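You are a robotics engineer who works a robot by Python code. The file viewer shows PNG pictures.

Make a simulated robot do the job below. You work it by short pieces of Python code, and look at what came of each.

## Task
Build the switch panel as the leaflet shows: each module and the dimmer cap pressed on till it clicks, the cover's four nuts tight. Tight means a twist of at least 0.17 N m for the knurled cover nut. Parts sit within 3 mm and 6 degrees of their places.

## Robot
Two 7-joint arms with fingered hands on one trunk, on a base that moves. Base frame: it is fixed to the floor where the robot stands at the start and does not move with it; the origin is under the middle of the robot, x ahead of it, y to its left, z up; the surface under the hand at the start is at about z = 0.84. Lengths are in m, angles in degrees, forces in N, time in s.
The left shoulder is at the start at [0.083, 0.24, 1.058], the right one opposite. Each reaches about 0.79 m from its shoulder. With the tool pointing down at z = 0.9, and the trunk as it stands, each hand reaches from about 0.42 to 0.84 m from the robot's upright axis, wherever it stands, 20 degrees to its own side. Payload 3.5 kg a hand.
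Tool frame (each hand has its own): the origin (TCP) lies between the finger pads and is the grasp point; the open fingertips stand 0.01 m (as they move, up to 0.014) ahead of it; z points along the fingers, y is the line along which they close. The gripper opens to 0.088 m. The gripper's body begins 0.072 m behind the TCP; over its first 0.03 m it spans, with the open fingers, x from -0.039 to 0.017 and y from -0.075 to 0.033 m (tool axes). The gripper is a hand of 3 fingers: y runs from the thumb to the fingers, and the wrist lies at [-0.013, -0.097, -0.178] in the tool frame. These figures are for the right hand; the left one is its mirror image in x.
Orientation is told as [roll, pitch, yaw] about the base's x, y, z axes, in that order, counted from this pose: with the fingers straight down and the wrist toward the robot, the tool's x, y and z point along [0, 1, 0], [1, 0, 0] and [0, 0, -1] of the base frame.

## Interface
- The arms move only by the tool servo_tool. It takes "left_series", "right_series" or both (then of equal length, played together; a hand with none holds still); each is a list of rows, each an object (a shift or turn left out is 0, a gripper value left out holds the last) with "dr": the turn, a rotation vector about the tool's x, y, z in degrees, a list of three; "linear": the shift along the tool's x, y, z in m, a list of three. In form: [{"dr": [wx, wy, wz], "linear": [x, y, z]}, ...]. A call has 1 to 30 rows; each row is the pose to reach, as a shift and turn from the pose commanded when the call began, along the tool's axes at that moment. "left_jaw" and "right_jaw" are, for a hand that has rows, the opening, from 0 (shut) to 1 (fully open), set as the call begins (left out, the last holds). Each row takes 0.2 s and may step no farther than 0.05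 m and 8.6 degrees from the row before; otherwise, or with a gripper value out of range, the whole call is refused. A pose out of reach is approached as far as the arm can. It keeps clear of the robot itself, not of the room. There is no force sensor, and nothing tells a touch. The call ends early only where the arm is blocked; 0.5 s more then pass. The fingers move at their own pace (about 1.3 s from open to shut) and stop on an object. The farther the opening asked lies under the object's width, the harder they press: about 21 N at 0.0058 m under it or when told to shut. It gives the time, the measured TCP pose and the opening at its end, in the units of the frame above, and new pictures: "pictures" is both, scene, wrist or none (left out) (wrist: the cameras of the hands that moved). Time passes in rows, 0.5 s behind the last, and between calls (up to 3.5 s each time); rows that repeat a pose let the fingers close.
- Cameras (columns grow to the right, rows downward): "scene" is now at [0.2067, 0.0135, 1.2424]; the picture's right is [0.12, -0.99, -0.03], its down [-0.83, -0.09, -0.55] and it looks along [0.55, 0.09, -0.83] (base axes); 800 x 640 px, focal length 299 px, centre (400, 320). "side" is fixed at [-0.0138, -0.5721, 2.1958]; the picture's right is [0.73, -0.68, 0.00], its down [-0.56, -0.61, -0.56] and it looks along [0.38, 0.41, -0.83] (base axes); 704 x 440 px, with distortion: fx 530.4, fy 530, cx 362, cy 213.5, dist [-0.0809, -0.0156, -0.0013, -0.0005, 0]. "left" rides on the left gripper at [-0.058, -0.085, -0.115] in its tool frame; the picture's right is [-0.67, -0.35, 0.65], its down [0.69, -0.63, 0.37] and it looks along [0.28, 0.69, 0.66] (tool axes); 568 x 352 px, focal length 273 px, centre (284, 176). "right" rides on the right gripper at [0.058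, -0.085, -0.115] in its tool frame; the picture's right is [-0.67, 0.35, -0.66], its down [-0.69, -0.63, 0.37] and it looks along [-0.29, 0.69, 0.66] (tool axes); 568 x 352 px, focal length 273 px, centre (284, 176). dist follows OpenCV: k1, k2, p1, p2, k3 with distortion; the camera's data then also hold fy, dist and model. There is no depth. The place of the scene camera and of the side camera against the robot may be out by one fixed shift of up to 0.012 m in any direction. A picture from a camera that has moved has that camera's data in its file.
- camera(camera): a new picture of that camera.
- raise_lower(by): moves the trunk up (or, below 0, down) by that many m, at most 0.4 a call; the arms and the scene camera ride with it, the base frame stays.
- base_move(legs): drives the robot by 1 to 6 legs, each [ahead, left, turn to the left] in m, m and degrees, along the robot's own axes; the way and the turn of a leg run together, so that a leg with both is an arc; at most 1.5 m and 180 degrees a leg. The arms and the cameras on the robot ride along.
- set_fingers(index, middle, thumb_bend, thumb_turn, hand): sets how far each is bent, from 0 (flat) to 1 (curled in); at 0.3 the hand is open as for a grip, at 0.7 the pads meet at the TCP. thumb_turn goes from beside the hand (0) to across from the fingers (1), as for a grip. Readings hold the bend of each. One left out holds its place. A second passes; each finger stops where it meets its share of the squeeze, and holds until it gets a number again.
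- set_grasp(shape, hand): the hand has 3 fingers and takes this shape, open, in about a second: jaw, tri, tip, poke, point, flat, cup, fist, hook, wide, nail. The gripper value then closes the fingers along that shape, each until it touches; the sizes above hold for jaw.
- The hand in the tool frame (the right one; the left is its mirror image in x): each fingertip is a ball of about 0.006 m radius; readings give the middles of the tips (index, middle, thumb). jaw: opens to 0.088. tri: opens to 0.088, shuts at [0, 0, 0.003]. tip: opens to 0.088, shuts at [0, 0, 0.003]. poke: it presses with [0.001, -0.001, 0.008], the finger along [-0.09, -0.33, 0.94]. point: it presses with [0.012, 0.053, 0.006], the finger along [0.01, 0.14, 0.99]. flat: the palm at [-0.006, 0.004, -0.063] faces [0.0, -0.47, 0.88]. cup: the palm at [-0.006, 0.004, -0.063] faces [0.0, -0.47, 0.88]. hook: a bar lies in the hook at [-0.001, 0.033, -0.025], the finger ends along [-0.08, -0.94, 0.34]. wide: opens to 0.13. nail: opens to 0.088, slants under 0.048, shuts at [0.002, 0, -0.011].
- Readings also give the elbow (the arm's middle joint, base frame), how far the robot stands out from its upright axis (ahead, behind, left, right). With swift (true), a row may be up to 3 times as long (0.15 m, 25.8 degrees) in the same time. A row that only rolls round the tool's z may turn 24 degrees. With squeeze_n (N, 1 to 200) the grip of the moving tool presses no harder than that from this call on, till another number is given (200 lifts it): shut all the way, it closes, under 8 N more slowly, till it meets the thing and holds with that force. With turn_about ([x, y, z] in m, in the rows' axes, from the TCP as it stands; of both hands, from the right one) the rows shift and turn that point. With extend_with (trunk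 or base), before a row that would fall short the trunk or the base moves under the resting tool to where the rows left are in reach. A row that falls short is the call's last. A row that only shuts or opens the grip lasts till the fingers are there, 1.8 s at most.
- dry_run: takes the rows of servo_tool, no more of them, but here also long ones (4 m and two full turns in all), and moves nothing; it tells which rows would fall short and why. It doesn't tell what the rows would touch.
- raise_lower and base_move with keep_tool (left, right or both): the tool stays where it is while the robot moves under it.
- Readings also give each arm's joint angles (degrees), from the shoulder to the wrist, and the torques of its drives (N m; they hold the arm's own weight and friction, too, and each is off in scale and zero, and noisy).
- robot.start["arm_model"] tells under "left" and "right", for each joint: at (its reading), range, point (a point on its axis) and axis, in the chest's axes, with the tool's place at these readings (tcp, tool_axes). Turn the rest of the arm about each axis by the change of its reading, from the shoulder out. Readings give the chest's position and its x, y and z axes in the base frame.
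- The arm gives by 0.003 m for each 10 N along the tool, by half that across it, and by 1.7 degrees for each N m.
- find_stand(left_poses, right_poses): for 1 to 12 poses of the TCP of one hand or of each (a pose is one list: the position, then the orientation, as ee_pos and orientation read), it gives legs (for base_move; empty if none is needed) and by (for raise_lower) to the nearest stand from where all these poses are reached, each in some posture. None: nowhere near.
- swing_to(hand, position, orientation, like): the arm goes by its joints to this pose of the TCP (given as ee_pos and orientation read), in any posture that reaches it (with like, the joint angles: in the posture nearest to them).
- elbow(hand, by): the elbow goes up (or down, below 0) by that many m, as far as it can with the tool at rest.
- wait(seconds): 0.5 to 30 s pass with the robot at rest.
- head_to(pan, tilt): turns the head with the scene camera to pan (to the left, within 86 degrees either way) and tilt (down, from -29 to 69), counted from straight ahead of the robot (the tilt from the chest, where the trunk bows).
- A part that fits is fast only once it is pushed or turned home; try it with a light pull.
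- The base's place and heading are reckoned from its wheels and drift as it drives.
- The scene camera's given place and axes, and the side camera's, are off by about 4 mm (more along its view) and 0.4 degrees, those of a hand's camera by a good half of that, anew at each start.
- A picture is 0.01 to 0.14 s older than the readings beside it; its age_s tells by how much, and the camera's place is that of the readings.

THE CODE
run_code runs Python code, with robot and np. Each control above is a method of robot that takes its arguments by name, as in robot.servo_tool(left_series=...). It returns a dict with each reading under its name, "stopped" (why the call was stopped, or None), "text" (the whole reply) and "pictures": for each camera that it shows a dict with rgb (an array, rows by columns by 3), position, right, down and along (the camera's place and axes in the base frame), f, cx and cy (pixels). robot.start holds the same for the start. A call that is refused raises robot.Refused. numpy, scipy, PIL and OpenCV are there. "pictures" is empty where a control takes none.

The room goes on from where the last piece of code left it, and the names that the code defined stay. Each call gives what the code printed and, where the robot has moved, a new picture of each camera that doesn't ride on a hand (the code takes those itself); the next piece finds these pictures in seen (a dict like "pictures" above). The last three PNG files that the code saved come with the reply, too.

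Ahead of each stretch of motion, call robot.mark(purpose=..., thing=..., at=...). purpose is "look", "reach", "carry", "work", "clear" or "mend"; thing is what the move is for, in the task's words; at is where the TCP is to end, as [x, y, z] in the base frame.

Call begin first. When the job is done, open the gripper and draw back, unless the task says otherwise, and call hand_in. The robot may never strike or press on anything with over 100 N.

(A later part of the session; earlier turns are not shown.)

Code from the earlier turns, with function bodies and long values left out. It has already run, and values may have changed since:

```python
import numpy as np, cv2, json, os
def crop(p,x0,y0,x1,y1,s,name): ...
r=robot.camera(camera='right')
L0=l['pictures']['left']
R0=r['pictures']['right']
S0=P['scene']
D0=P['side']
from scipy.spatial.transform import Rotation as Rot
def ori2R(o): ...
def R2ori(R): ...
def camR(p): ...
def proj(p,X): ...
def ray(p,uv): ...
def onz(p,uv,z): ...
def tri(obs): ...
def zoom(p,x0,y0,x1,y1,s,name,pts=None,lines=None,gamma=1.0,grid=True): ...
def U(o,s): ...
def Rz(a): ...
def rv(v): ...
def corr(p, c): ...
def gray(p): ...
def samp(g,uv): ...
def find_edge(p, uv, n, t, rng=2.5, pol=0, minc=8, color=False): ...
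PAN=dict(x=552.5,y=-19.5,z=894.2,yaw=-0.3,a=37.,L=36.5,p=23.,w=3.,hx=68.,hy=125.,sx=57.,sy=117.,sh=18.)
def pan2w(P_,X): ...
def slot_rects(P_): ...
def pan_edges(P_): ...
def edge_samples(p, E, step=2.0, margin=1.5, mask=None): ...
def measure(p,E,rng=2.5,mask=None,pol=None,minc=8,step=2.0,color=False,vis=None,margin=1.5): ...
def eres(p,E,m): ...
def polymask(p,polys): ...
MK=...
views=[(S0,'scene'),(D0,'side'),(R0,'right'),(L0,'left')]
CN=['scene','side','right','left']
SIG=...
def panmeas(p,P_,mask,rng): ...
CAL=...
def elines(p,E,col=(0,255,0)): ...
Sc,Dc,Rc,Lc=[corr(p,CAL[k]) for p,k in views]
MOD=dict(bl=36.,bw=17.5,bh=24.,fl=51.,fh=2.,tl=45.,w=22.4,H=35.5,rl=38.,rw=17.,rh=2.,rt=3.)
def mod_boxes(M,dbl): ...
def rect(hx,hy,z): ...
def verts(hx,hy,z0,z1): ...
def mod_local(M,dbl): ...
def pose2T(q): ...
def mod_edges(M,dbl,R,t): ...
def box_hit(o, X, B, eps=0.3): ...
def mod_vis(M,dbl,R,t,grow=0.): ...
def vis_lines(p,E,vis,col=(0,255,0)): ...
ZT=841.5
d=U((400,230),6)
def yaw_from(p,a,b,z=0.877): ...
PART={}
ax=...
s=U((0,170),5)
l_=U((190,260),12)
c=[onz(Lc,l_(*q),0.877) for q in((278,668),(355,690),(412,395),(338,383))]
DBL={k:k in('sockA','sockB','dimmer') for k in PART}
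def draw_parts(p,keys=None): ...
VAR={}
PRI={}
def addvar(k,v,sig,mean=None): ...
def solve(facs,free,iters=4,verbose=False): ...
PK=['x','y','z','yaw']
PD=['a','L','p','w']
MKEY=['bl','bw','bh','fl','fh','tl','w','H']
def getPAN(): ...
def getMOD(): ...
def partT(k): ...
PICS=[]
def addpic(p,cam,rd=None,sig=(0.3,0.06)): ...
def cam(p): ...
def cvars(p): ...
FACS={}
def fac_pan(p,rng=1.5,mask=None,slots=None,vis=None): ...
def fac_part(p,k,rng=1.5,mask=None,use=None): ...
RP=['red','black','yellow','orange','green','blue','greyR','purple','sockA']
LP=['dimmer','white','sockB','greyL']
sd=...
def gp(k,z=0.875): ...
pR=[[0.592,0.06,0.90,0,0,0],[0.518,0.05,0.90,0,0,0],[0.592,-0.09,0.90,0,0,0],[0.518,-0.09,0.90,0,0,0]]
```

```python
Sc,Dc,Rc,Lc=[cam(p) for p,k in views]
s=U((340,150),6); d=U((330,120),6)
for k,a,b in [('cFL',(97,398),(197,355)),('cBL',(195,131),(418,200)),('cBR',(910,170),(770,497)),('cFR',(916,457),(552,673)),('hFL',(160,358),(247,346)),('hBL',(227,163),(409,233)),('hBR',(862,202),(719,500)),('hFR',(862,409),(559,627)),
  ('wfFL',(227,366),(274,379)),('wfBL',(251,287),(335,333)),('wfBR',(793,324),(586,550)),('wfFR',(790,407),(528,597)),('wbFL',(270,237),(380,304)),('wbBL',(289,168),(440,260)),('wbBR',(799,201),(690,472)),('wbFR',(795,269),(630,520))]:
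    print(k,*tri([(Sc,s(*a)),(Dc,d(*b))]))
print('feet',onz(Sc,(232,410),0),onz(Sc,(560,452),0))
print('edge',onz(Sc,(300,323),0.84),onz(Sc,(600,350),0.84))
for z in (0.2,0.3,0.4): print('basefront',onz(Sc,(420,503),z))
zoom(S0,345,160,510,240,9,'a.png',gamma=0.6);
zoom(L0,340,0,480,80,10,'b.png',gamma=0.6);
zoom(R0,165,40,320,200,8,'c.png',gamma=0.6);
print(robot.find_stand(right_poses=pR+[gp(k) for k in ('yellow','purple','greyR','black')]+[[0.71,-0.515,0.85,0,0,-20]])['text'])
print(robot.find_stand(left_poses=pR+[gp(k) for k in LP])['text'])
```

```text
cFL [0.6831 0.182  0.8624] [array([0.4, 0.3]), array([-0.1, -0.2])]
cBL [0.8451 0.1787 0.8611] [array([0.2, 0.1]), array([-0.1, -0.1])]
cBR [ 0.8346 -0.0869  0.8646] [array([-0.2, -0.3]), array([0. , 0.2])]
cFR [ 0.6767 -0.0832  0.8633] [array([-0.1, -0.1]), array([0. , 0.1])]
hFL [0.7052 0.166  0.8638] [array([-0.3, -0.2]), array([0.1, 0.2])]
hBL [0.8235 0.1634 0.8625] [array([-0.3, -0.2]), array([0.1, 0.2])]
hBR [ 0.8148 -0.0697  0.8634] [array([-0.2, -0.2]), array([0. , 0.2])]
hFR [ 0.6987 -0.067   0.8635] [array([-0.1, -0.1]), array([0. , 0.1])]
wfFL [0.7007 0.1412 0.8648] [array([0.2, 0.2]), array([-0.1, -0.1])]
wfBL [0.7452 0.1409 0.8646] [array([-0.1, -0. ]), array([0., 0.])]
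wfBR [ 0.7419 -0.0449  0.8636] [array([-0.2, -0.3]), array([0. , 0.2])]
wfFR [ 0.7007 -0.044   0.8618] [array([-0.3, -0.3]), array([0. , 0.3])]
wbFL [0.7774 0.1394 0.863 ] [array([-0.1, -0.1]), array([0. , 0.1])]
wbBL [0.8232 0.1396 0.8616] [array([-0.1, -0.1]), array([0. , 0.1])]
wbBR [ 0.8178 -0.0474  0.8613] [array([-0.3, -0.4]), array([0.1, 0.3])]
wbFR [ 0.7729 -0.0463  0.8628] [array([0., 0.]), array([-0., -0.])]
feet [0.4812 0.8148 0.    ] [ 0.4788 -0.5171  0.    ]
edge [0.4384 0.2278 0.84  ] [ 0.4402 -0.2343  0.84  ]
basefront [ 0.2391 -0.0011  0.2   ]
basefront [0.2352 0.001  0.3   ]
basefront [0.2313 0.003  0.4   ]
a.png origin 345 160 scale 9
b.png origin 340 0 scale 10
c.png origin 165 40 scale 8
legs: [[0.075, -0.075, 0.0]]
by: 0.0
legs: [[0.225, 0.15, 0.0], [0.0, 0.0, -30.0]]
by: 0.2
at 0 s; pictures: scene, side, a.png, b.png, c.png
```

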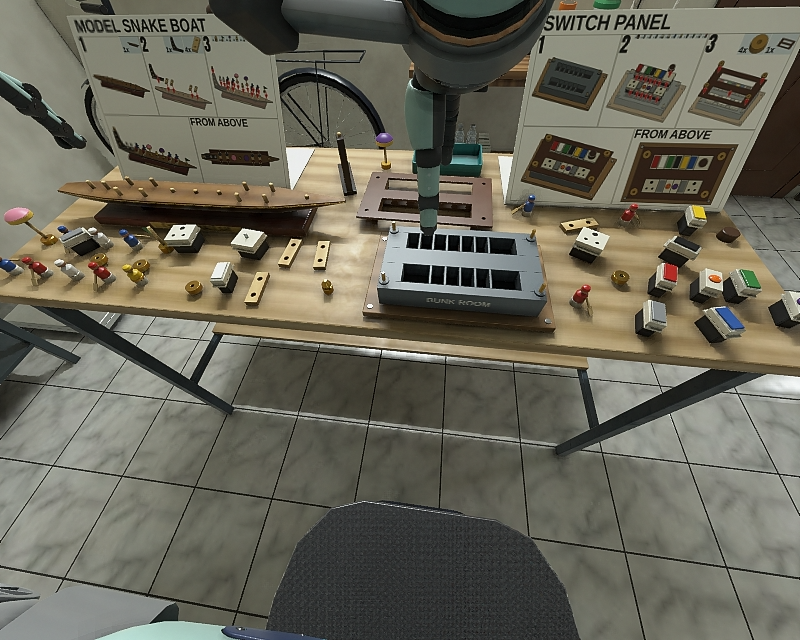

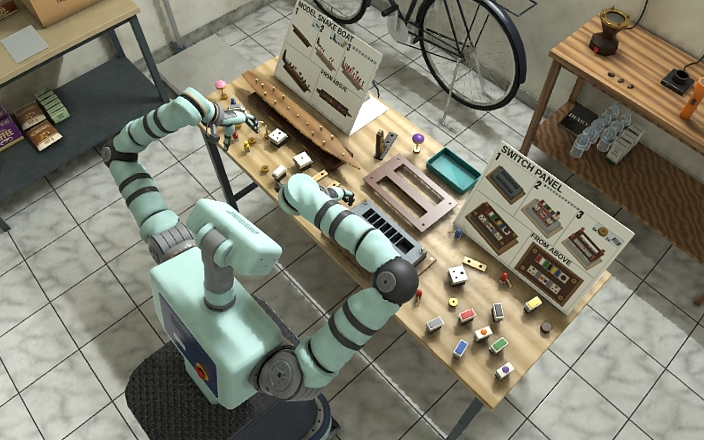

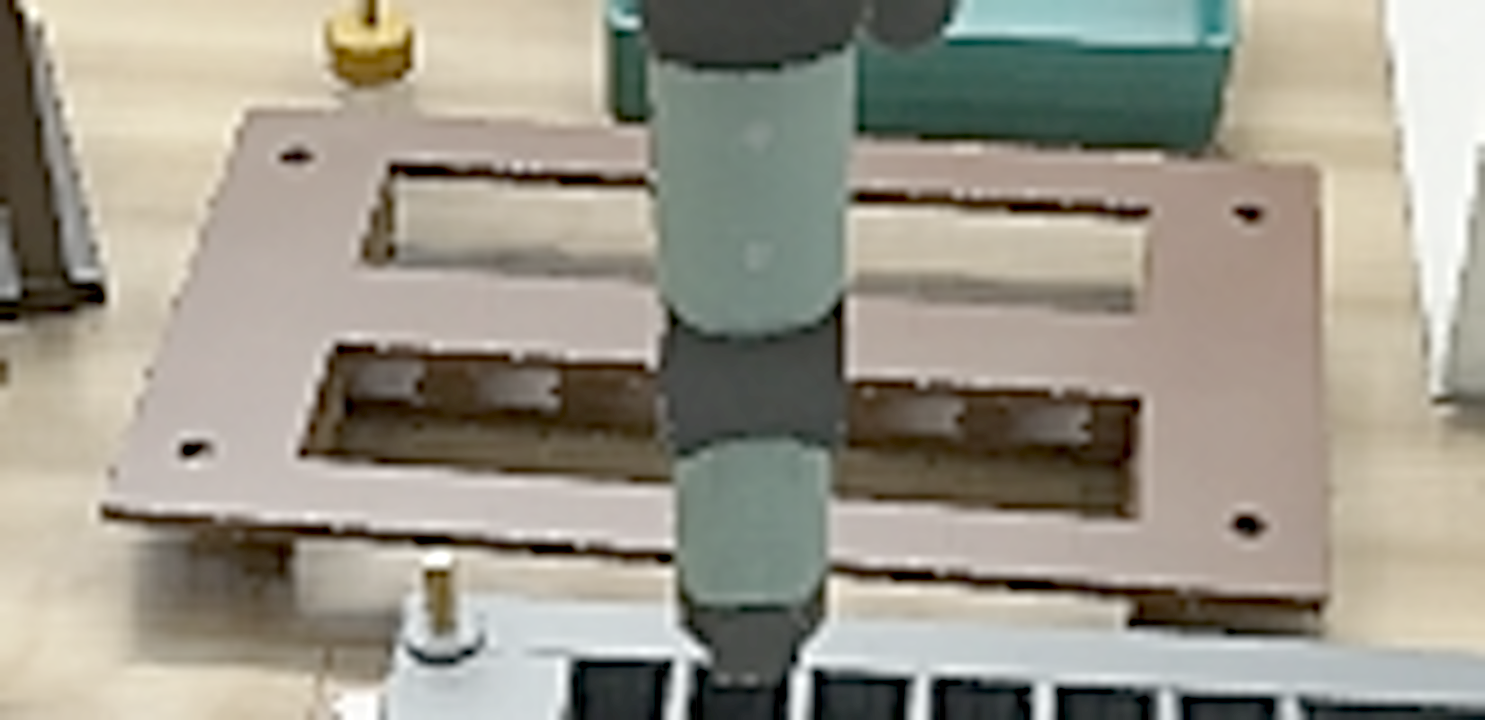

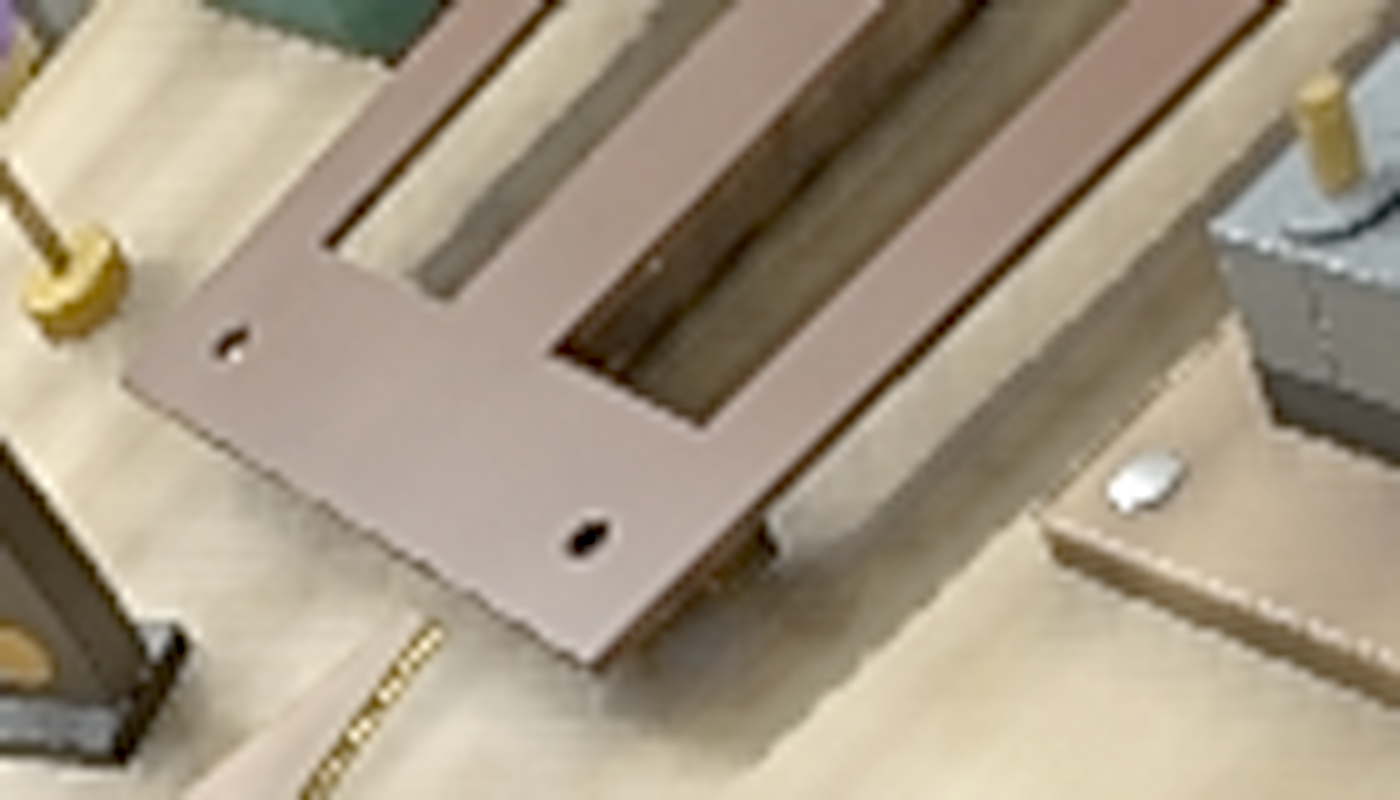

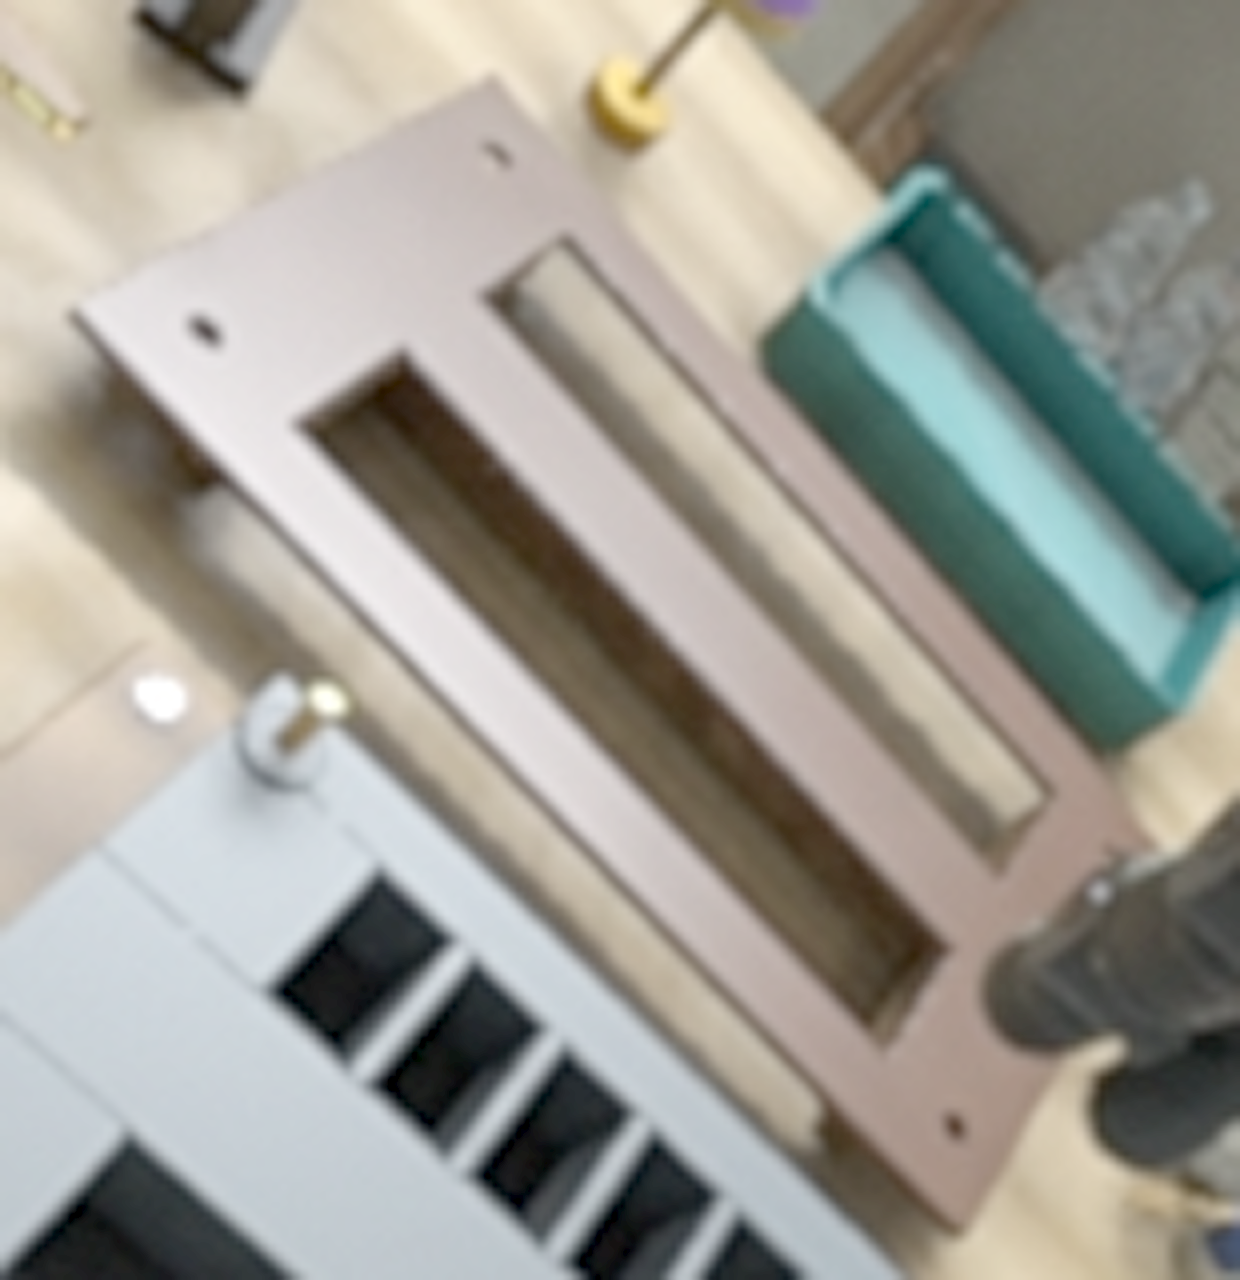

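```python
AM=robot.start['arm_model']; RD=robot.start
def chest(rd): return np.array(rd['chest position']),np.array(rd['chest axes']).T
def fk(h,q,full=False):
    m=AM[h]; R=np.eye(3); t=np.zeros(3); pts=[];axs=[]
    for i in range(7):
        a=np.array(m['axis'][i]); a/=np.linalg.norm(a); p=np.array(m['point'][i])
        pts.append(R@p+t); axs.append(R@a)
        Ri=Rot.from_rotvec(a*np.radians(q[i]-m['at'][i])).as_matrix(); t=t+R@(p-Ri@p); R=R@Ri
    P_=R@np.array(m['tcp'])+t; Rt=R@np.array(m['tool_axes']).T
    return (P_,Rt,np.array(pts),np.array(axs)) if full else (P_,Rt)
def ik(h,pos,R,q0,cp,cR,iters=60,null=0.05):
    m=AM[h]; lo,hi=np.array(m['range']).T; q=np.array(q0,float); pt=cR.T@(pos-cp); Rt=cR.T@R
    for it in range(iters):
        P_,Rc_,pts,axs=fk(h,q,True); e=np.r_[pt-P_,0.2*Rot.from_matrix(Rt@Rc_.T).as_rotvec()]
        J=np.vstack([np.cross(axs,P_-pts).T,0.2*axs.T]); Ji=J.T@np.linalg.inv(J@J.T+1e-4*np.eye(6))
        u=(q-(lo+hi)/2)/((hi-lo)/2); g=-null*u**5*(it<iters-8)
        dq=Ji@e+(np.eye(7)-Ji@J)@g*3; n=np.abs(dq).max(); dq*=min(1,0.25/max(n,1e-9))
        q=np.clip(q+np.degrees(dq),lo,hi)
    P_,Rc_,pts,axs=fk(h,q,True); err=np.linalg.norm(pt-P_)+0.2*np.linalg.norm(Rot.from_matrix(Rt@Rc_.T).as_rotvec())
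    return q,err,np.minimum(q-lo,hi-q).min(),cR@pts[3]+cp
cp,cR=chest(RD)
print(cR@fk('right',RD['right_joint angles'])[0]+cp)
def test(h,poses,base,q0=None):
    c=Rz(base[2])@cp+[base[0],base[1],0]; R=Rz(base[2])@cR
    for n,p in poses.items():
        q,e,mg,el=ik(h,np.array(p[:3]),ori2R(p[3:]),q0 if q0 is not None else RD[h+'_joint angles'],c,R)
        print(' ',h,n,q.round(0),'err %.3f margin %.0f'%(e,mg),el.round(2))
PR={k:gp(k) for k in ('yellow','purple','greyR','black','sockA','blue')}; PR['cap']=[0.71,-0.518,0.85,0,0,-20]
PP={'bl':pR[0],'fl':pR[1],'br':pR[2],'fr':pR[3]}
PLf={k:gp(k) for k in LP}
for b in ([0.075,-0.09,0],):
    print(b); test('right',{**PR,**PP},b); test('left',{**PLf,**PP},b)
for b in ([0.075,0.25,0],[0.1,0.2,0]):
    print(b); test('left',{**PLf,**PP},b)
```

```text
[0.4296 0.0261 1.0956]
[0.075, -0.09, 0]
  right yellow [ 104.   76. -102.   86. -121.   54. -135.] err 0.000 margin 37 [ 0.38 -0.54  1.14]
  right purple [  71.  116.  -75.  127. -129.   47. -131.] err 0.000 margin 17 [ 0.19 -0.61  1.17]
  right greyR [ 112.   82. -104.  144. -158.   94.  -95.] err 0.044 margin 0 [ 0.35 -0.56  1.17]
  right black [  71.   82.  -57.   91.  -88.   62. -172.] err 0.220 margin 0 [ 0.33 -0.59  1.08]
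  right sockA [ 121.   55. -112.  109. -137.   84.  -90.] err 0.000 margin 27 [ 0.44 -0.44  1.19]
  right blue [  71.  113.  -71.  142. -132.   47. -136.] err 0.000 margin 2 [ 0.2  -0.61  1.16]
  right cap [  98.   82. -100.   86. -123.   51. -133.] err 0.000 margin 39 [ 0.35 -0.57  1.13]
  right bl [ 132.   12. -104.   81. -120.   76.  -99.] err 0.000 margin 35 [ 0.44 -0.21  1.19]
  right fl [ 136.   14. -102.   97. -123.   81.  -87.] err 0.000 margin 34 [ 0.43 -0.21  1.22]
  right br [ 128.   39. -107.  110. -132.   76.  -94.] err 0.000 margin 32 [ 0.45 -0.35  1.21]
  right fr [ 132.   38. -106.  124. -136.   82.  -83.] err 0.000 margin 20 [ 0.44 -0.34  1.23]
  left dimmer [ 16.  79.   7. 103.  96. -76.  30.] err 0.000 margin 41 [0.22 0.44 1.  ]
  left white [ -7.  70.  31. 121.  88. -89.  54.] err 0.000 margin 23 [0.14 0.44 0.97]
  left sockB [ 20.  71.  18.  81.  92. -86.  22.] err 0.000 margin 63 [0.23 0.43 0.97]
  left greyL [  58.   80.   30.    5.   89. -109.  -65.] err 0.128 margin 3 [0.3  0.42 1.07]
  left bl [-52. 147.  66. 116.  84. -64. 108.] err 0.040 margin 0 [0.36 0.32 1.2 ]
  left fl [-47. 147.  65. 133.  82. -72. 123.] err 0.016 margin 0 [0.35 0.31 1.22]
  left br [-58. 147.  80. 112.  90. -82. 127.] err 0.277 margin 0 [0.36 0.32 1.19]
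  left fr [-54. 147.  81. 125.  92. -89. 141.] err 0.249 margin 0 [0.36 0.32 1.2 ]
[0.075, 0.25, 0]
  left dimmer [-59. 147.  70. 116.  77. -62. 105.] err 0.082 margin 0 [0.36 0.66 1.18]
  left white [-56. 147.  72. 134.  84. -86. 142.] err 0.065 margin 0 [0.36 0.66 1.19]
  left sockB [-44. 142.  47. 118.  76. -53. 107.] err 0.000 margin 5 [0.33 0.68 1.21]
  left greyL [ 17.  71.  16.  95. 117. -93.  -2.] err 0.000 margin 47 [0.22 0.77 0.97]
  left bl [-53. 147.  83. 108.  97. -92. 151.] err 0.572 margin 0 [0.36 0.65 1.21]
  left fl [-47. 147.  83. 117. 101. -95. 164.] err 0.564 margin 0 [0.35 0.65 1.22]
  left br [-48. 147.  84. 106. 102. -96. 169.] err 0.792 margin 0 [0.35 0.65 1.22]
  left fr [-42. 147.  83. 113. 104. -94. 172.] err 0.751 margin 0 [0.34 0.65 1.24]
[0.1, 0.2, 0]
  left dimmer [-49. 147.  57. 123.  73. -53. 105.] err 0.005 margin 0 [0.38 0.61 1.21]
  left white [-46. 146.  58. 142.  78. -78. 141.] err 0.000 margin 1 [0.37 0.61 1.22]
  left sockB [-36. 133.  35. 123.  72. -49. 101.] err 0.000 margin 14 [0.32 0.66 1.21]
  left greyL [ 12.  69.  25.  90. 121. -99.  -8.] err 0.000 margin 43 [0.23 0.72 0.96]
  left bl [-53. 147.  83. 112.  96. -92. 149.] err 0.487 margin 0 [0.38 0.6  1.21]
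  left fl [-47. 147.  83. 122. 101. -95. 163.] err 0.484 margin 0 [0.37 0.6  1.22]
  left br [-48. 147.  84. 109. 101. -95. 166.] err 0.711 margin 0 [0.37 0.6  1.22]
  left fr [-42. 147.  84. 117. 104. -94. 172.] err 0.678 margin 0 [0.36 0.6  1.24]
at 0 s; pictures: none, as the robot has not moved
```

```python
def _rotm(a,t):
    K=np.array([[0,-a[2],a[1]],[a[2],0,-a[0]],[-a[1],a[0],0]]); return np.eye(3)+np.sin(t)*K+(1-np.cos(t))*K@K
for h in AM:
    AM[h]['_a']=np.array(AM[h]['axis'])/np.linalg.norm(AM[h]['axis'],axis=1)[:,None]; AM[h]['_p']=np.array(AM[h]['point'])
def fk(h,q,full=False):
    m=AM[h]; R=np.eye(3); t=np.zeros(3); pts=[];axs=[]
    for i in range(7):
        a=m['_a'][i]; p=m['_p'][i]; pts.append(R@p+t); axs.append(R@a)
        Ri=_rotm(a,np.radians(q[i]-m['at'][i])); t=t+R@(p-Ri@p); R=R@Ri
    P_=R@np.array(m['tcp'])+t; Rt=R@np.array(m['tool_axes']).T
    return (P_,Rt,np.array(pts),np.array(axs)) if full else (P_,Rt)
rng_=np.random.default_rng(0)
def allsol(h,p,base,n=25):
    c=Rz(base[2])@cp+[base[0],base[1],0]; R=Rz(base[2])@cR; lo,hi=np.array(AM[h]['range']).T; out=[]
    for i in range(n):
        q,e,mg,el=ik(h,np.array(p[:3]),ori2R(p[3:]),lo+(hi-lo)*(0.1+0.8*rng_.random(7)),c,R,iters=45)
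        if e<1e-3 and not any(np.abs(q-o[0]).max()<25 for o in out): out.append((q,mg,el))
    return out
b=[0.075,-0.09,0]
for h,n,p in [('right','black',PR['black']),('right','greyR',PR['greyR']),('right','fl',PP['fl']),('left','fl',PP['fl']),('left','br',PP['br']),('left','white',PLf['white'])]:
    print(h,n)
    for q,mg,el in allsol(h,p,b): print('   ',q.round(0),round(mg),el.round(2))
```

```text
right black
    [ 116.   84. -120.   95.  -52.   38.  124.] 27 [ 0.34 -0.56  1.17]
    [ 118.    2.  123.   95.  -26. -118.  -83.] 24 [ 0.47 -0.23  1.12]
    [  57.   77.  -37.   94. -100.   71.  135.] 37 [ 0.32 -0.59  1.03]
    [ 49.  67. -18.  94. 114. -86.   0.] 50 [ 0.33 -0.58  0.98]
    [-47. 146.  31.  85. -11.  37.  97.] 1 [ 0.35 -0.51  1.2 ]
    [  46.   44.    7.   94.  107. -119.   10.] 45 [ 0.35 -0.51  0.9 ]
    [109.  -3. 111.  95.  75. 133.  14.] 20 [ 0.47 -0.22  1.07]
right greyR
    [-44. 140.  53. 141.  78. -77. 138.] 3 [ 0.33 -0.52  1.21]
    [ -35.  144.   44.  141. -143.   71.  -79.] 3 [ 0.32 -0.5   1.24]
right fl
    [ 143.   12. -108.   97. -114.   72.  -83.] 27 [ 0.41 -0.2   1.24]
    [ 122.   15.  -89.   97.  100. -101.  143.] 29 [ 0.46 -0.24  1.16]
    [  91.    5.  -59.   97.  156.  148. -150.] 8 [ 0.46 -0.24  1.  ]
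left fl
    [ 130.   67. -114.  140. -145.   77.  -92.] 4 [0.39 0.31 1.22]
    [  87.   67.  -65.  140.   90. -110.  128.] 4 [0.4  0.35 1.08]
    [ 106.   71.  -87.  141. -152.   95. -108.] 3 [0.4  0.34 1.15]
left br
    [  54.  -20.  -10.  108.   33. -148.   75.] 3 [0.34 0.01 0.85]
    [  74.   22.  -43.  109.   88. -147.  127.] 17 [0.45 0.17 0.94]
    [  79.   27.  -48.  109.  162.  139. -159.] 2 [0.46 0.19 0.97]
    [108.  41. -84. 110.  90. -99. 128.] 34 [0.47 0.2  1.13]
    [ 124.   40. -101.  110. -136.   81.  -98.] 28 [0.46 0.18 1.2 ]
    [ 55. -18. -11. 108.  93. 150. 135.] 5 [0.34 0.01 0.85]
left white
    [   4.   58.   33.  122. -158.  106.  167.] 5 [0.16 0.41 0.91]
    [ -34.   90.   40.  120. -127.   61. -157.] 15 [0.13 0.45 1.09]
    [ 100.  123. -106.  125.   80.  -43.   56.] 19 [0.15 0.43 1.16]
    [ -9.  73.  31. 121.  88. -86.  54.] 23 [0.14 0.44 0.99]
    [ 107.    8.  112.  124.  -13. -114.  -64.] 20 [0.48 0.1  1.08]
    [  21.  132.  -41.  123. -116.   18. -121.] 15 [0.19 0.39 1.24]
    [   7.   53.   34.  122.   90. -113.   54.] 22 [0.17 0.4  0.89]
    [ 47. 125. -60. 124.  79. -29.  61.] 20 [0.17 0.41 1.21]
at 0 s; pictures: none, as the robot has not moved
```

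```python
def best(h,p,base,seeds):
    c=Rz(base[2])@cp+[base[0],base[1],0]; R=Rz(base[2])@cR; bb=None
    for q0 in seeds:
        q,e,mg,el=ik(h,np.array(p[:3]),ori2R(p[3:]),q0,c,R,iters=35)
        if e<1e-3 and np.sign(q[5])==np.sign(q0[5]) and np.sign(q[4])==np.sign(q0[4]) and (bb is None or mg>bb[1]): bb=(q,mg,el)
    return bb
W1=[[125,45,-100,110,-125,80,-100]]; W2=[[105,45,-80,110,95,-95,110],[50,70,-20,95,110,-85,10]]
for b in ([0.03,-0.15,0],[0.04,-0.25,0],[0.06,-0.08,0],[0.05,0.,0]):
    print(b)
    for nm,W in (('W1',W1),('W2',W2)):
        print('  R',nm,{k:(None if (r:=best('right',p,b,W)) is None else round(r[1])) for k,p in {**PR,**PP}.items()})
    print('  L W2',{k:(None if (r:=best('left',p,b,W2)) is None else round(r[1])) for k,p in {**PLf,**PP}.items()})
for b in ([0.05,0.15,0],[0.075,0.2,0],[0.05,0.25,0]):
    print(b)
    for nm,W in (('W1',W1),('W2',W2)):
        print('  L',nm,{k:(None if (r:=best('left',p,b,W)) is None else round(r[1])) for k,p in {**PLf,**PP}.items()})
```

```text
[0.03, -0.15, 0]
  R W1 {'yellow': 38, 'purple': 19, 'greyR': 8, 'black': None, 'sockA': 35, 'blue': 7, 'cap': 41, 'bl': 19, 'fl': 26, 'br': 40, 'fr': 35}
  R W2 {'yellow': 70, 'purple': 21, 'greyR': 8, 'black': 57, 'sockA': 37, 'blue': 8, 'cap': 67, 'bl': 19, 'fl': 26, 'br': 51, 'fr': 36}
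  L W2 {'dimmer': 61, 'white': 42, 'sockB': 49, 'greyL': None, 'bl': 28, 'fl': 11, 'br': 37, 'fr': 20}
[0.04, -0.25, 0]
  R W1 {'yellow': 40, 'purple': 11, 'greyR': 17, 'black': None, 'sockA': 36, 'blue': 4, 'cap': 35, 'bl': None, 'fl': None, 'br': 32, 'fr': 33}
  R W2 {'yellow': 65, 'purple': 12, 'greyR': 13, 'black': 51, 'sockA': 32, 'blue': 5, 'cap': 59, 'bl': None, 'fl': None, 'br': 32, 'fr': 35}
  L W2 {'dimmer': 56, 'white': 60, 'sockB': None, 'greyL': None, 'bl': 29, 'fl': 13, 'br': 27, 'fr': 10}
[0.06, -0.08, 0]
  R W1 {'yellow': 33, 'purple': 21, 'greyR': None, 'black': None, 'sockA': 28, 'blue': 5, 'cap': 36, 'bl': 36, 'fl': 35, 'br': 32, 'fr': 21}
  R W2 {'yellow': 64, 'purple': 25, 'greyR': None, 'black': 50, 'sockA': 38, 'blue': 9, 'cap': 65, 'bl': 37, 'fl': 31, 'br': 36, 'fr': 21}
  L W2 {'dimmer': 43, 'white': 24, 'sockB': 62, 'greyL': None, 'bl': 23, 'fl': 8, 'br': 39, 'fr': 24}
[0.05, 0.0, 0]
  R W1 {'yellow': 13, 'purple': 16, 'greyR': 2, 'black': None, 'sockA': 25, 'blue': 7, 'cap': 13, 'bl': 38, 'fl': 32, 'br': 28, 'fr': 13}
  R W2 {'yellow': 65, 'purple': 40, 'greyR': 4, 'black': 44, 'sockA': 38, 'blue': 21, 'cap': 61, 'bl': 49, 'fl': 32, 'br': 29, 'fr': 13}
  L W2 {'dimmer': 34, 'white': 15, 'sockB': 50, 'greyL': None, 'bl': 32, 'fl': 17, 'br': 47, 'fr': 32}
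[0.05, 0.15, 0]
  L W1 {'dimmer': 23, 'white': 3, 'sockB': 28, 'greyL': None, 'bl': 40, 'fl': 36, 'br': 13, 'fr': 18}
  L W2 {'dimmer': 24, 'white': 4, 'sockB': 30, 'greyL': 40, 'bl': 47, 'fl': 32, 'br': 12, 'fr': 18}
[0.075, 0.2, 0]
  L W1 {'dimmer': 18, 'white': None, 'sockB': 19, 'greyL': None, 'bl': 37, 'fl': 34, 'br': None, 'fr': 6}
  L W2 {'dimmer': 19, 'white': None, 'sockB': 20, 'greyL': 40, 'bl': 38, 'fl': 30, 'br': None, 'fr': 5}
[0.05, 0.25, 0]
  L W1 {'dimmer': 24, 'white': 8, 'sockB': 22, 'greyL': None, 'bl': 26, 'fl': 26, 'br': None, 'fr': None}
  L W2 {'dimmer': 27, 'white': 8, 'sockB': 24, 'greyL': 44, 'bl': 26, 'fl': 27, 'br': None, 'fr': None}
at 0 s; pictures: none, as the robot has not moved
```

```python
for b in ([0.0,0.0,0],[0.035,-0.04,0],[0.04,-0.1,0]):
    print(b)
    for k,p in {**PR,**PP}.items():
        r=best('right',p,b,W2); print('   R',k,None if r is None else (r[0].round(0),round(r[1]),r[2].round(2)))
    for k,p in {**PLf,**PP}.items():
        r=best('left',p,b,W2); print('   L',k,None if r is None else (r[0].round(0),round(r[1]),r[2].round(2)))
def TR(rd,h): return np.array(rd[h+'_ee_pos']),ori2R(rd[h+'_orientation'])
def torow(p0,R0_,p,R): return {'linear':[float(x) for x in R0_.T@(p-p0)],'dr':[float(x) for x in np.degrees(Rot.from_matrix(R0_.T@R).as_rotvec())]}
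p0,R0_=TR(RD,'right')
for k in ('yellow','black','red'):
    g=gp(k); print(k,robot.dry_run(right_series=[torow(p0,R0_,np.array(g[:3])+[0,0,0.1],ori2R(g[3:])),torow(p0,R0_,np.array(g[:3]),ori2R(g[3:]))])['text'])
```

```text
[0.0, 0.0, 0]
   R yellow (array([ 84.,  60., -62.,  43.,  94., -63.,  34.]), 41, array([ 0.35, -0.42,  1.06]))
   R purple (array([ 19.,  91.,  -5.,  95.,  92., -64.,  44.]), 49, array([ 0.15, -0.54,  1.06]))
   R greyR (array([ 47.,  83., -31., 130.,  81., -97., 103.]), 14, array([ 0.21, -0.52,  1.04]))
   R black (array([  63.,   57.,  -14.,   56.,  115., -100.,  -20.]), 49, array([ 0.31, -0.44,  0.99]))
   R sockA (array([  75.,   55.,  -48.,   92.,   78., -110.,  109.]), 52, array([ 0.35, -0.41,  1.01]))
   R blue (array([ 10.,  92.,   2., 114.,  95., -61.,  36.]), 30, array([ 0.13, -0.54,  1.06]))
   R cap (array([ 81.,  62., -63.,  38.,  95., -58.,  32.]), 36, array([ 0.34, -0.43,  1.05]))
   R bl (array([106.,  26., -78.,  83.,  86., -95., 112.]), 49, array([ 0.41, -0.23,  1.1 ]))
   R fl (array([ 100.,   29.,  -72.,  102.,   90., -114.,  129.]), 42, array([ 0.41, -0.25,  1.07]))
   R br (array([  84.,   47.,  -56.,  103.,   82., -106.,  102.]), 41, array([ 0.38, -0.36,  1.03]))
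   R fr (array([  87.,   53.,  -62.,  120.,   88., -111.,  119.]), 24, array([ 0.37, -0.38,  1.05]))
   L dimmer (array([ 48.,  75., -24.,  99.,  88., -77.,  45.]), 45, array([0.23, 0.5 , 1.01]))
   L white (array([ 30.,  91., -16., 120.,  82., -77.,  77.]), 24, array([0.17, 0.53, 1.06]))
   L sockB (array([ 42.,  79., -17.,  83.,  90., -73.,  38.]), 61, array([0.21, 0.52, 1.02]))
   L greyL None
   L bl (array([  86.,   42.,  -58.,  100.,   82., -107.,  105.]), 44, array([0.39, 0.34, 1.03]))
   L fl (array([  92.,   47.,  -67.,  116.,   89., -113.,  124.]), 28, array([0.39, 0.35, 1.06]))
   L br (array([107.,  21., -78.,  76.,  86., -96., 111.]), 44, array([0.41, 0.2 , 1.09]))
   L fr (array([ 113.,   24.,  -84.,   94.,   92., -100.,  129.]), 43, array([0.4 , 0.21, 1.13]))
[0.035, -0.04, 0]
   R yellow (array([ 83.,  70., -67.,  67.,  89., -64.,  54.]), 65, array([ 0.35, -0.49,  1.07]))
   R purple (array([  0.,  97.,   8., 108.,  88., -60.,  56.]), 36, array([ 0.16, -0.58,  1.09]))
   R greyR (array([  53.,   82.,  -37.,  139.,   84., -107.,  117.]), 5, array([ 0.26, -0.55,  1.04]))
   R black (array([ 54.,  62., -16.,  76., 116., -93., -10.]), 48, array([ 0.31, -0.51,  0.98]))
   R sockA (array([  78.,   55.,  -55.,  101.,   83., -116.,  123.]), 43, array([ 0.39, -0.45,  1.02]))
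   R blue (array([ -0.,  95.,  10., 126.,  89., -59.,  48.]), 18, array([ 0.15, -0.58,  1.08]))
   R cap (array([ 79.,  74., -69.,  65.,  88., -59.,  54.]), 63, array([ 0.33, -0.51,  1.07]))
   R bl (array([110.,  21., -81.,  83.,  89., -98., 120.]), 44, array([ 0.44, -0.23,  1.11]))
   R fl (array([ 116.,   25.,  -87.,  101.,   95., -101.,  137.]), 35, array([ 0.44, -0.24,  1.14]))
   R br (array([  89.,   44.,  -62.,  108.,   85., -110.,  114.]), 36, array([ 0.42, -0.38,  1.04]))
   R fr (array([  95.,   48.,  -71.,  124.,   92., -114.,  132.]), 20, array([ 0.42, -0.39,  1.08]))
   L dimmer (array([ 35.,  82., -15., 102.,  92., -71.,  39.]), 42, array([0.22, 0.48, 1.03]))
   L white (array([ -5.,  98.,  13., 121.,  82., -63.,  70.]), 23, array([0.15, 0.5 , 1.1 ]))
   L sockB (array([ 30.,  84.,  -8.,  83.,  95., -69.,  31.]), 61, array([0.21, 0.49, 1.03]))
   L greyL None
   L bl (array([  84.,   51.,  -58.,  112.,   85., -108.,  109.]), 32, array([0.4 , 0.34, 1.04]))
   L fl (array([  90.,   55.,  -66.,  128.,   90., -113.,  128.]), 16, array([0.4 , 0.35, 1.07]))
   L br (array([108.,  30., -81.,  93.,  89., -98., 120.]), 51, array([0.44, 0.2 , 1.11]))
   L fr (array([ 115.,   32.,  -87.,  109.,   94., -101.,  137.]), 35, array([0.44, 0.2 , 1.15]))
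[0.04, -0.1, 0]
   R yellow (array([ 68.,  58., -36.,  75.,  74., -86.,  63.]), 69, array([ 0.37, -0.53,  1.  ]))
   R purple (array([ 13.,  98.,  -4., 119.,  82., -66.,  72.]), 25, array([ 0.18, -0.64,  1.09]))
   R greyR (array([  71.,   73.,  -55.,  140.,   89., -117.,  134.]), 4, array([ 0.33, -0.57,  1.05]))
   R black (array([ 56.,  61., -21.,  85., 111., -89.,  -1.]), 53, array([ 0.32, -0.56,  0.98]))
   R sockA (array([  85.,   49.,  -62.,   99.,   87., -119.,  132.]), 40, array([ 0.42, -0.47,  1.03]))
   R blue (array([ 23.,  91., -10., 134.,  84., -71.,  65.]), 10, array([ 0.19, -0.64,  1.06]))
   R cap (array([ 61.,  63., -32.,  75.,  72., -83.,  64.]), 69, array([ 0.34, -0.56,  0.99]))
   R bl (array([112.,   9., -79.,  69.,  89., -98., 117.]), 32, array([ 0.43, -0.23,  1.1 ]))
   R fl (array([ 118.,   14.,  -86.,   89.,   97., -101.,  135.]), 37, array([ 0.43, -0.24,  1.14]))
   R br (array([  94.,   34.,  -66.,  101.,   86., -112.,  120.]), 43, array([ 0.44, -0.38,  1.05]))
   R fr (array([ 103.,   38.,  -76.,  116.,   94., -114.,  138.]), 28, array([ 0.44, -0.39,  1.1 ]))
   L dimmer (array([ 28.,  83.,  -8.,  94.,  99., -70.,  26.]), 50, array([0.21, 0.43, 1.03]))
   L white (array([-12.,  89.,  24., 113.,  88., -66.,  53.]), 31, array([0.13, 0.44, 1.06]))
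   L sockB (array([ 31.,  81.,  -5.,  70., 100., -71.,  17.]), 64, array([0.22, 0.43, 1.02]))
   L greyL None
   L bl (array([  76.,   61.,  -51.,  117.,   84., -104.,  102.]), 27, array([0.37, 0.33, 1.03]))
   L fl (array([  79.,   66.,  -56.,  133.,   89., -110.,  118.]), 11, array([0.36, 0.34, 1.05]))
   L br (array([  93.,   37.,  -65.,  104.,   86., -112.,  119.]), 40, array([0.44, 0.2 , 1.05]))
   L fr (array([ 101.,   41.,  -75.,  119.,   93., -114.,  137.]), 25, array([0.44, 0.21, 1.09]))
yellow right hand would fall short: row 1, 2 (row 1: joint 7 at its end (1 is at the shoulder); short by 0.035 m and 1.0 degrees; another posture of the arm reaches the last pose; with extend_with the robot looks for a place from which the rows are in reach)
right fingertips at the last pose, as now bent (base frame): [[0.78, -0.46, 0.876], [0.778, -0.474, 0.875], [0.683, -0.442, 0.877]]
black right hand would fall short: row 1, 2 (row 1: joint 7 at its end (1 is at the shoulder); short by 0.216 m and 22.0 degrees; another posture of the arm reaches the last pose; with extend_with the robot looks for a place from which the rows are in reach)
right fingertips at the last pose, as now bent (base frame): [[0.671, -0.36, 0.876], [0.682, -0.368, 0.875], [0.61, -0.439, 0.877]]
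red every row is in reach
right fingertips at the last pose, as now bent (base frame): [[0.62, -0.364, 0.876], [0.616, -0.378, 0.875], [0.526, -0.333, 0.877]]
at 0 s; pictures: scene, side
```

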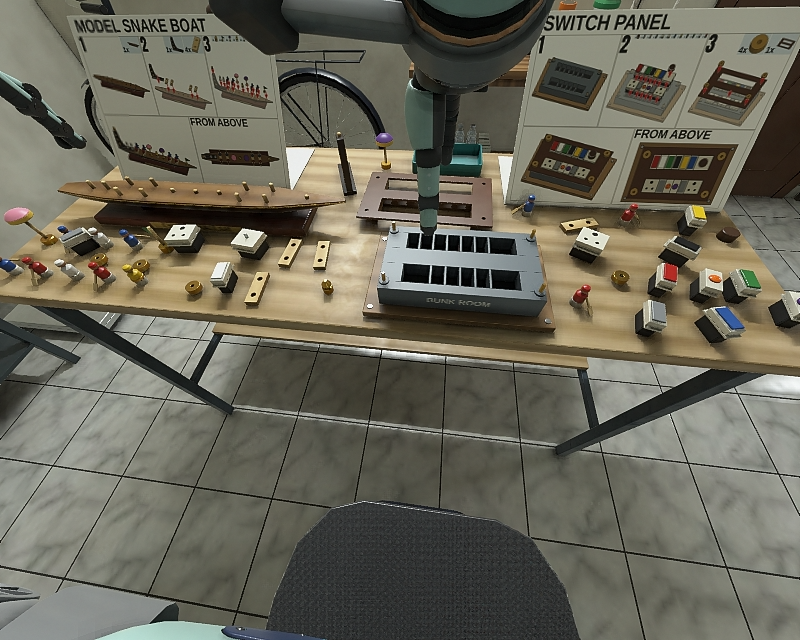

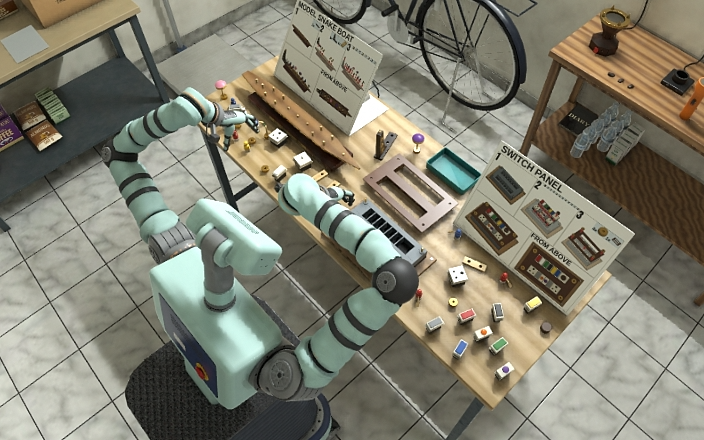

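```python
Sc,Dc=cam(S0),cam(D0)
print('leaflet',onz(Sc,(504,204),0.84),onz(Sc,(723,212),0.84),tri([(Sc,(723,212)),(Dc,(566,315))]))
print(onz(Dc,(453,224),0.84), onz(Dc,(566,315),0.84))
# top corners
for uv in [(502,140),(636,211)]:
    print([onz(Dc,uv,z).round(3) for z in (1.1,1.15,1.2)])
tgt=[0.56,-0.2,1.03,0,0,-18]
r=best('right',tgt,[0,0,0],W2); print(r)
q0=np.array(RD['right_joint angles'])
for t in np.linspace(0,1,11):
    P_,Rt,pts,_=fk('right',q0+(r[0]-q0)*t,True); print(round(t,1),(cR@P_+cp).round(3),(cR@Rt[:,2]).round(2),(cR@pts[3]+cp).round(2),(cR@pts[5]+cp).round(2))
```

```text
leaflet [ 0.7803 -0.1165  0.84  ] [ 0.7898 -0.5474  0.84  ] (array([ 0.7801, -0.5356,  0.8486]), [array([-0.5, -0.9]), array([-0.2,  0.7])])
[ 0.7796 -0.1186  0.84  ] [ 0.7873 -0.5345  0.84  ]
[array([ 0.934, -0.113,  1.1  ]), array([ 0.891, -0.134,  1.15 ]), array([ 0.848, -0.155,  1.2  ])]
[array([ 1.004, -0.5  ,  1.1  ]), array([ 0.957, -0.504,  1.15 ]), array([ 0.911, -0.507,  1.2  ])]
(array([ 106.0445,   70.2949,  -66.5488,  110.1959,  108.907 , -113.5087,  117.5235]), np.float64(33.80412717210805), array([ 0.3236, -0.4277,  1.1584]))
0.0 [0.43  0.026 1.096] [ 0.  0. -1.] [ 0.34 -0.27  1.28] [0.33 0.01 1.27]
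0.1 [0.392 0.072 1.088] [-0.29  0.39 -0.87] [ 0.34 -0.29  1.26] [ 0.35 -0.    1.27]
0.2 [0.359 0.116 1.12 ] [-0.46  0.74 -0.48] [ 0.35 -0.31  1.25] [ 0.37 -0.02  1.27]
0.3 [0.358 0.144 1.182] [-0.34  0.94  0.04] [ 0.35 -0.32  1.24] [ 0.38 -0.04  1.26]
0.4 [0.401 0.144 1.246] [0.09 0.9  0.42] [ 0.35 -0.34  1.23] [ 0.4  -0.06  1.26]
0.5 [0.476 0.113 1.281] [0.6  0.67 0.44] [ 0.35 -0.36  1.21] [ 0.41 -0.08  1.25]
0.6 [0.555 0.057 1.271] [0.93 0.36 0.12] [ 0.35 -0.37  1.2 ] [ 0.43 -0.1   1.24]
0.7 [ 0.61  -0.012  1.219] [ 0.93  0.11 -0.35] [ 0.34 -0.39  1.19] [ 0.44 -0.12  1.24]
0.8 [ 0.626 -0.082  1.148] [ 0.67 -0.01 -0.74] [ 0.34 -0.4   1.18] [ 0.45 -0.14  1.23]
0.9 [ 0.604 -0.145  1.079] [ 0.32 -0.02 -0.95] [ 0.33 -0.41  1.17] [ 0.46 -0.16  1.22]
1.0 [ 0.56 -0.2   1.03] [-0.  0. -1.] [ 0.32 -0.43  1.16] [ 0.46 -0.18  1.21]
at 0 s; pictures: none, as the robot has not moved
```

```python
from scipy.spatial.transform import Slerp
CMD={h:TR(RD,h) for h in ('left','right')}; LOG=[]; LASTP={}
def upd(r,show=None):
    global RD
    RD=r; LOG.append({k:v for k,v in r.items() if k not in('pictures','text')})
    for k,p in r.get('pictures',{}).items(): LASTP[k]=addpic(p,k,LOG[-1],sig=(0.01,0.002) if k=='side' else (0.3,0.06))
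    if r.get('stopped'): print('STOPPED:',r['stopped'])
    for h in ([show] if isinstance(show,str) else show or []): rep(h)
    return r
def rep(h):
    p,R=TR(RD,h); c,Rc_=CMD[h]
    print('t%.1f'%RD['t'],h,(p*1000).round(1),np.round(RD[h+'_orientation'],1),'err',((p-c)*1000).round(1),np.degrees(Rot.from_matrix(R@Rc_.T).as_rotvec()).round(1),'w %.1f'%(RD[h+'_width']*1000),'q',np.round(RD[h+'_joint angles']).astype(int))
def tips(h,rd=None): return np.array((rd or RD)[h+'_fingertips'])*1000
def snap(k):
    r=robot.camera(camera=k); p=r['pictures'][k]; LASTP[k]=addpic(p,k,LOG[-1] if LOG else RD,sig=(0.01,0.002) if k=='side' else (0.3,0.06)); return p
def path(start,wps,v=0.04,w=7.5,rad=0.04,v0=0.012,v1=0.008,n=None):
    P_=[np.array(start[0])]+[np.array(a[0],float) for a in wps]; Rs=Rot.from_matrix([start[1]]+[a[1] for a in wps])
    sl=Slerp(np.arange(len(P_)),Rs); pts=[P_[0]]; us=[0.]
    for i in range(1,len(P_)):
        if i<len(P_)-1:
            la=np.linalg.norm(P_[i]-P_[i-1]); lb=np.linalg.norm(P_[i+1]-P_[i]); ra=min(rad,la/2)/max(la,1e-9); rb=min(rad,lb/2)/max(lb,1e-9)
            A=P_[i]+(P_[i-1]-P_[i])*ra; B=P_[i]+(P_[i+1]-P_[i])*rb
            a0,u0=pts[-1],us[-1]
            for t in np.linspace(0,1,30)[1:]: pts.append(a0+(A-a0)*t); us.append(u0+(i-ra-u0)*t)
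            for t in np.linspace(0,1,20)[1:]: pts.append((1-t)**2*A+2*t*(1-t)*P_[i]+t*t*B); us.append((1-t)**2*(i-ra)+2*t*(1-t)*i+t*t*(i+rb))
        else:
            a0,u0=pts[-1],us[-1]
            for t in np.linspace(0,1,30)[1:]: pts.append(a0+(P_[i]-a0)*t); us.append(u0+(i-u0)*t)
    pts=np.array(pts); us=np.clip(us,0,len(P_)-1); RR=sl(us)
    ds=np.maximum(np.linalg.norm(np.diff(pts,axis=0),axis=1),np.degrees((RR[:-1].inv()*RR[1:]).magnitude())*v/w)+1e-9
    S=np.r_[0,np.cumsum(ds)]; g=np.linspace(0,S[-1],400); a=0.014
    vel=np.minimum(v,np.minimum(np.sqrt(min(v0,v)**2*0.5+2*a*g),np.sqrt(min(v1,v)**2*0.5+2*a*0.6*(S[-1]-g))))
    T=np.r_[0,np.cumsum(np.diff(g)/(0.5*(vel[1:]+vel[:-1])))]; N=n or max(1,int(np.ceil(T[-1])))
    sq=np.interp(np.arange(1,N+1)/N*T[-1],T,g)
    return [(np.array([np.interp(x,S,pts[:,k]) for k in range(3)]),sl([np.clip(np.interp(x,S,us),0,len(P_)-1)])[0].as_matrix()) for x in sq]
def play(seq,jaw=None,pics='wrist',show=True,**kw):
    # seq: {hand:[(p,R),...]}
    a=dict(kw)
    for h,q in seq.items():
        a[h+'_series']=[torow(*CMD[h],p,R) for p,R in q]
        j=jaw.get(h) if isinstance(jaw,dict) else jaw
        if j is not None: a[h+'_jaw']=float(j)
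    if pics: a['pictures']=pics
    r=robot.servo_tool(**a)
    for h,q in seq.items(): CMD[h]=q[-1] if not r.get('stopped') else TR(r,h)
    return upd(r,list(seq) if show else None)
def dry(h,q): return robot.dry_run(**{h+'_series':[torow(*CMD[h],p,R) for p,R in q]})['text']
def move(h,wps,jaw=None,pics='wrist',hold=0,check=True,kw={},**pk):
    q=path(CMD[h],wps,**pk); q+= [q[-1]]*hold
    if check:
        t=dry(h,q)
        if not t.startswith('every row'): raise RuntimeError(t)
    return play({h:q},jaw,pics,**kw)
def Y(yaw): return ori2R([0,0,yaw])
def mm(*a): return np.array(a,float).ravel()/1000
robot.mark(purpose='reach',thing='right socket module',at=[0.645,-0.251,0.877])
r=robot.swing_to(hand='right',position=tgt[:3],orientation=tgt[3:],like=[92,62,-62,110,95,-112,115])
CMD['right']=(np.array(tgt[:3]),ori2R(tgt[3:])); upd(r,'right')
pa=snap('right'); sa=snap('scene')
v=VAR['sockA']
move('right',[(mm(v[0],v[1],935),Y(v[2]))],jaw=0.68)
pb=LASTP['right']; print(tips('right'))
zoom(pa,0,0,568,352,2.5,'a.png',lines=elines(cam(pa),pan_edges(getPAN())[:52]));
def part_lines(p,k):
    M=getMOD(); R,t=partT(k); return vis_lines(cam(p),mod_edges(M,DBL[k],R,t),mod_vis(M,DBL[k],R,t))
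zoom(pb,0,0,568,352,2.5,'b.png',lines=part_lines(pb,'sockA'));
```

```text
t5.0 right [ 559.8 -198.9 1030.2] [  0.   -0.1 -18.1] err [-0.2  1.1  0.2] [-0.  -0.1 -0.1] w 88.0 q [ 104   70  -62  111  110 -117  119]
t7.0 right [ 645.6 -252.2  934.7] [ -0.2   0.1 -28.6] err [ 0.2 -0.8 -0.3] [-0.1  0.2 -0. ] w 62.0 q [  92   63  -64   93   90 -106  112]
[[  5.   35.5   4.2]
 [ -9.5  35.5   2.9]
 [ -0.3 -37.3   2.9]]
a.png origin 0 0 scale 2.5
b.png origin 0 0 scale 2.5
at 7 s; pictures: scene, side, a.png, b.png
```

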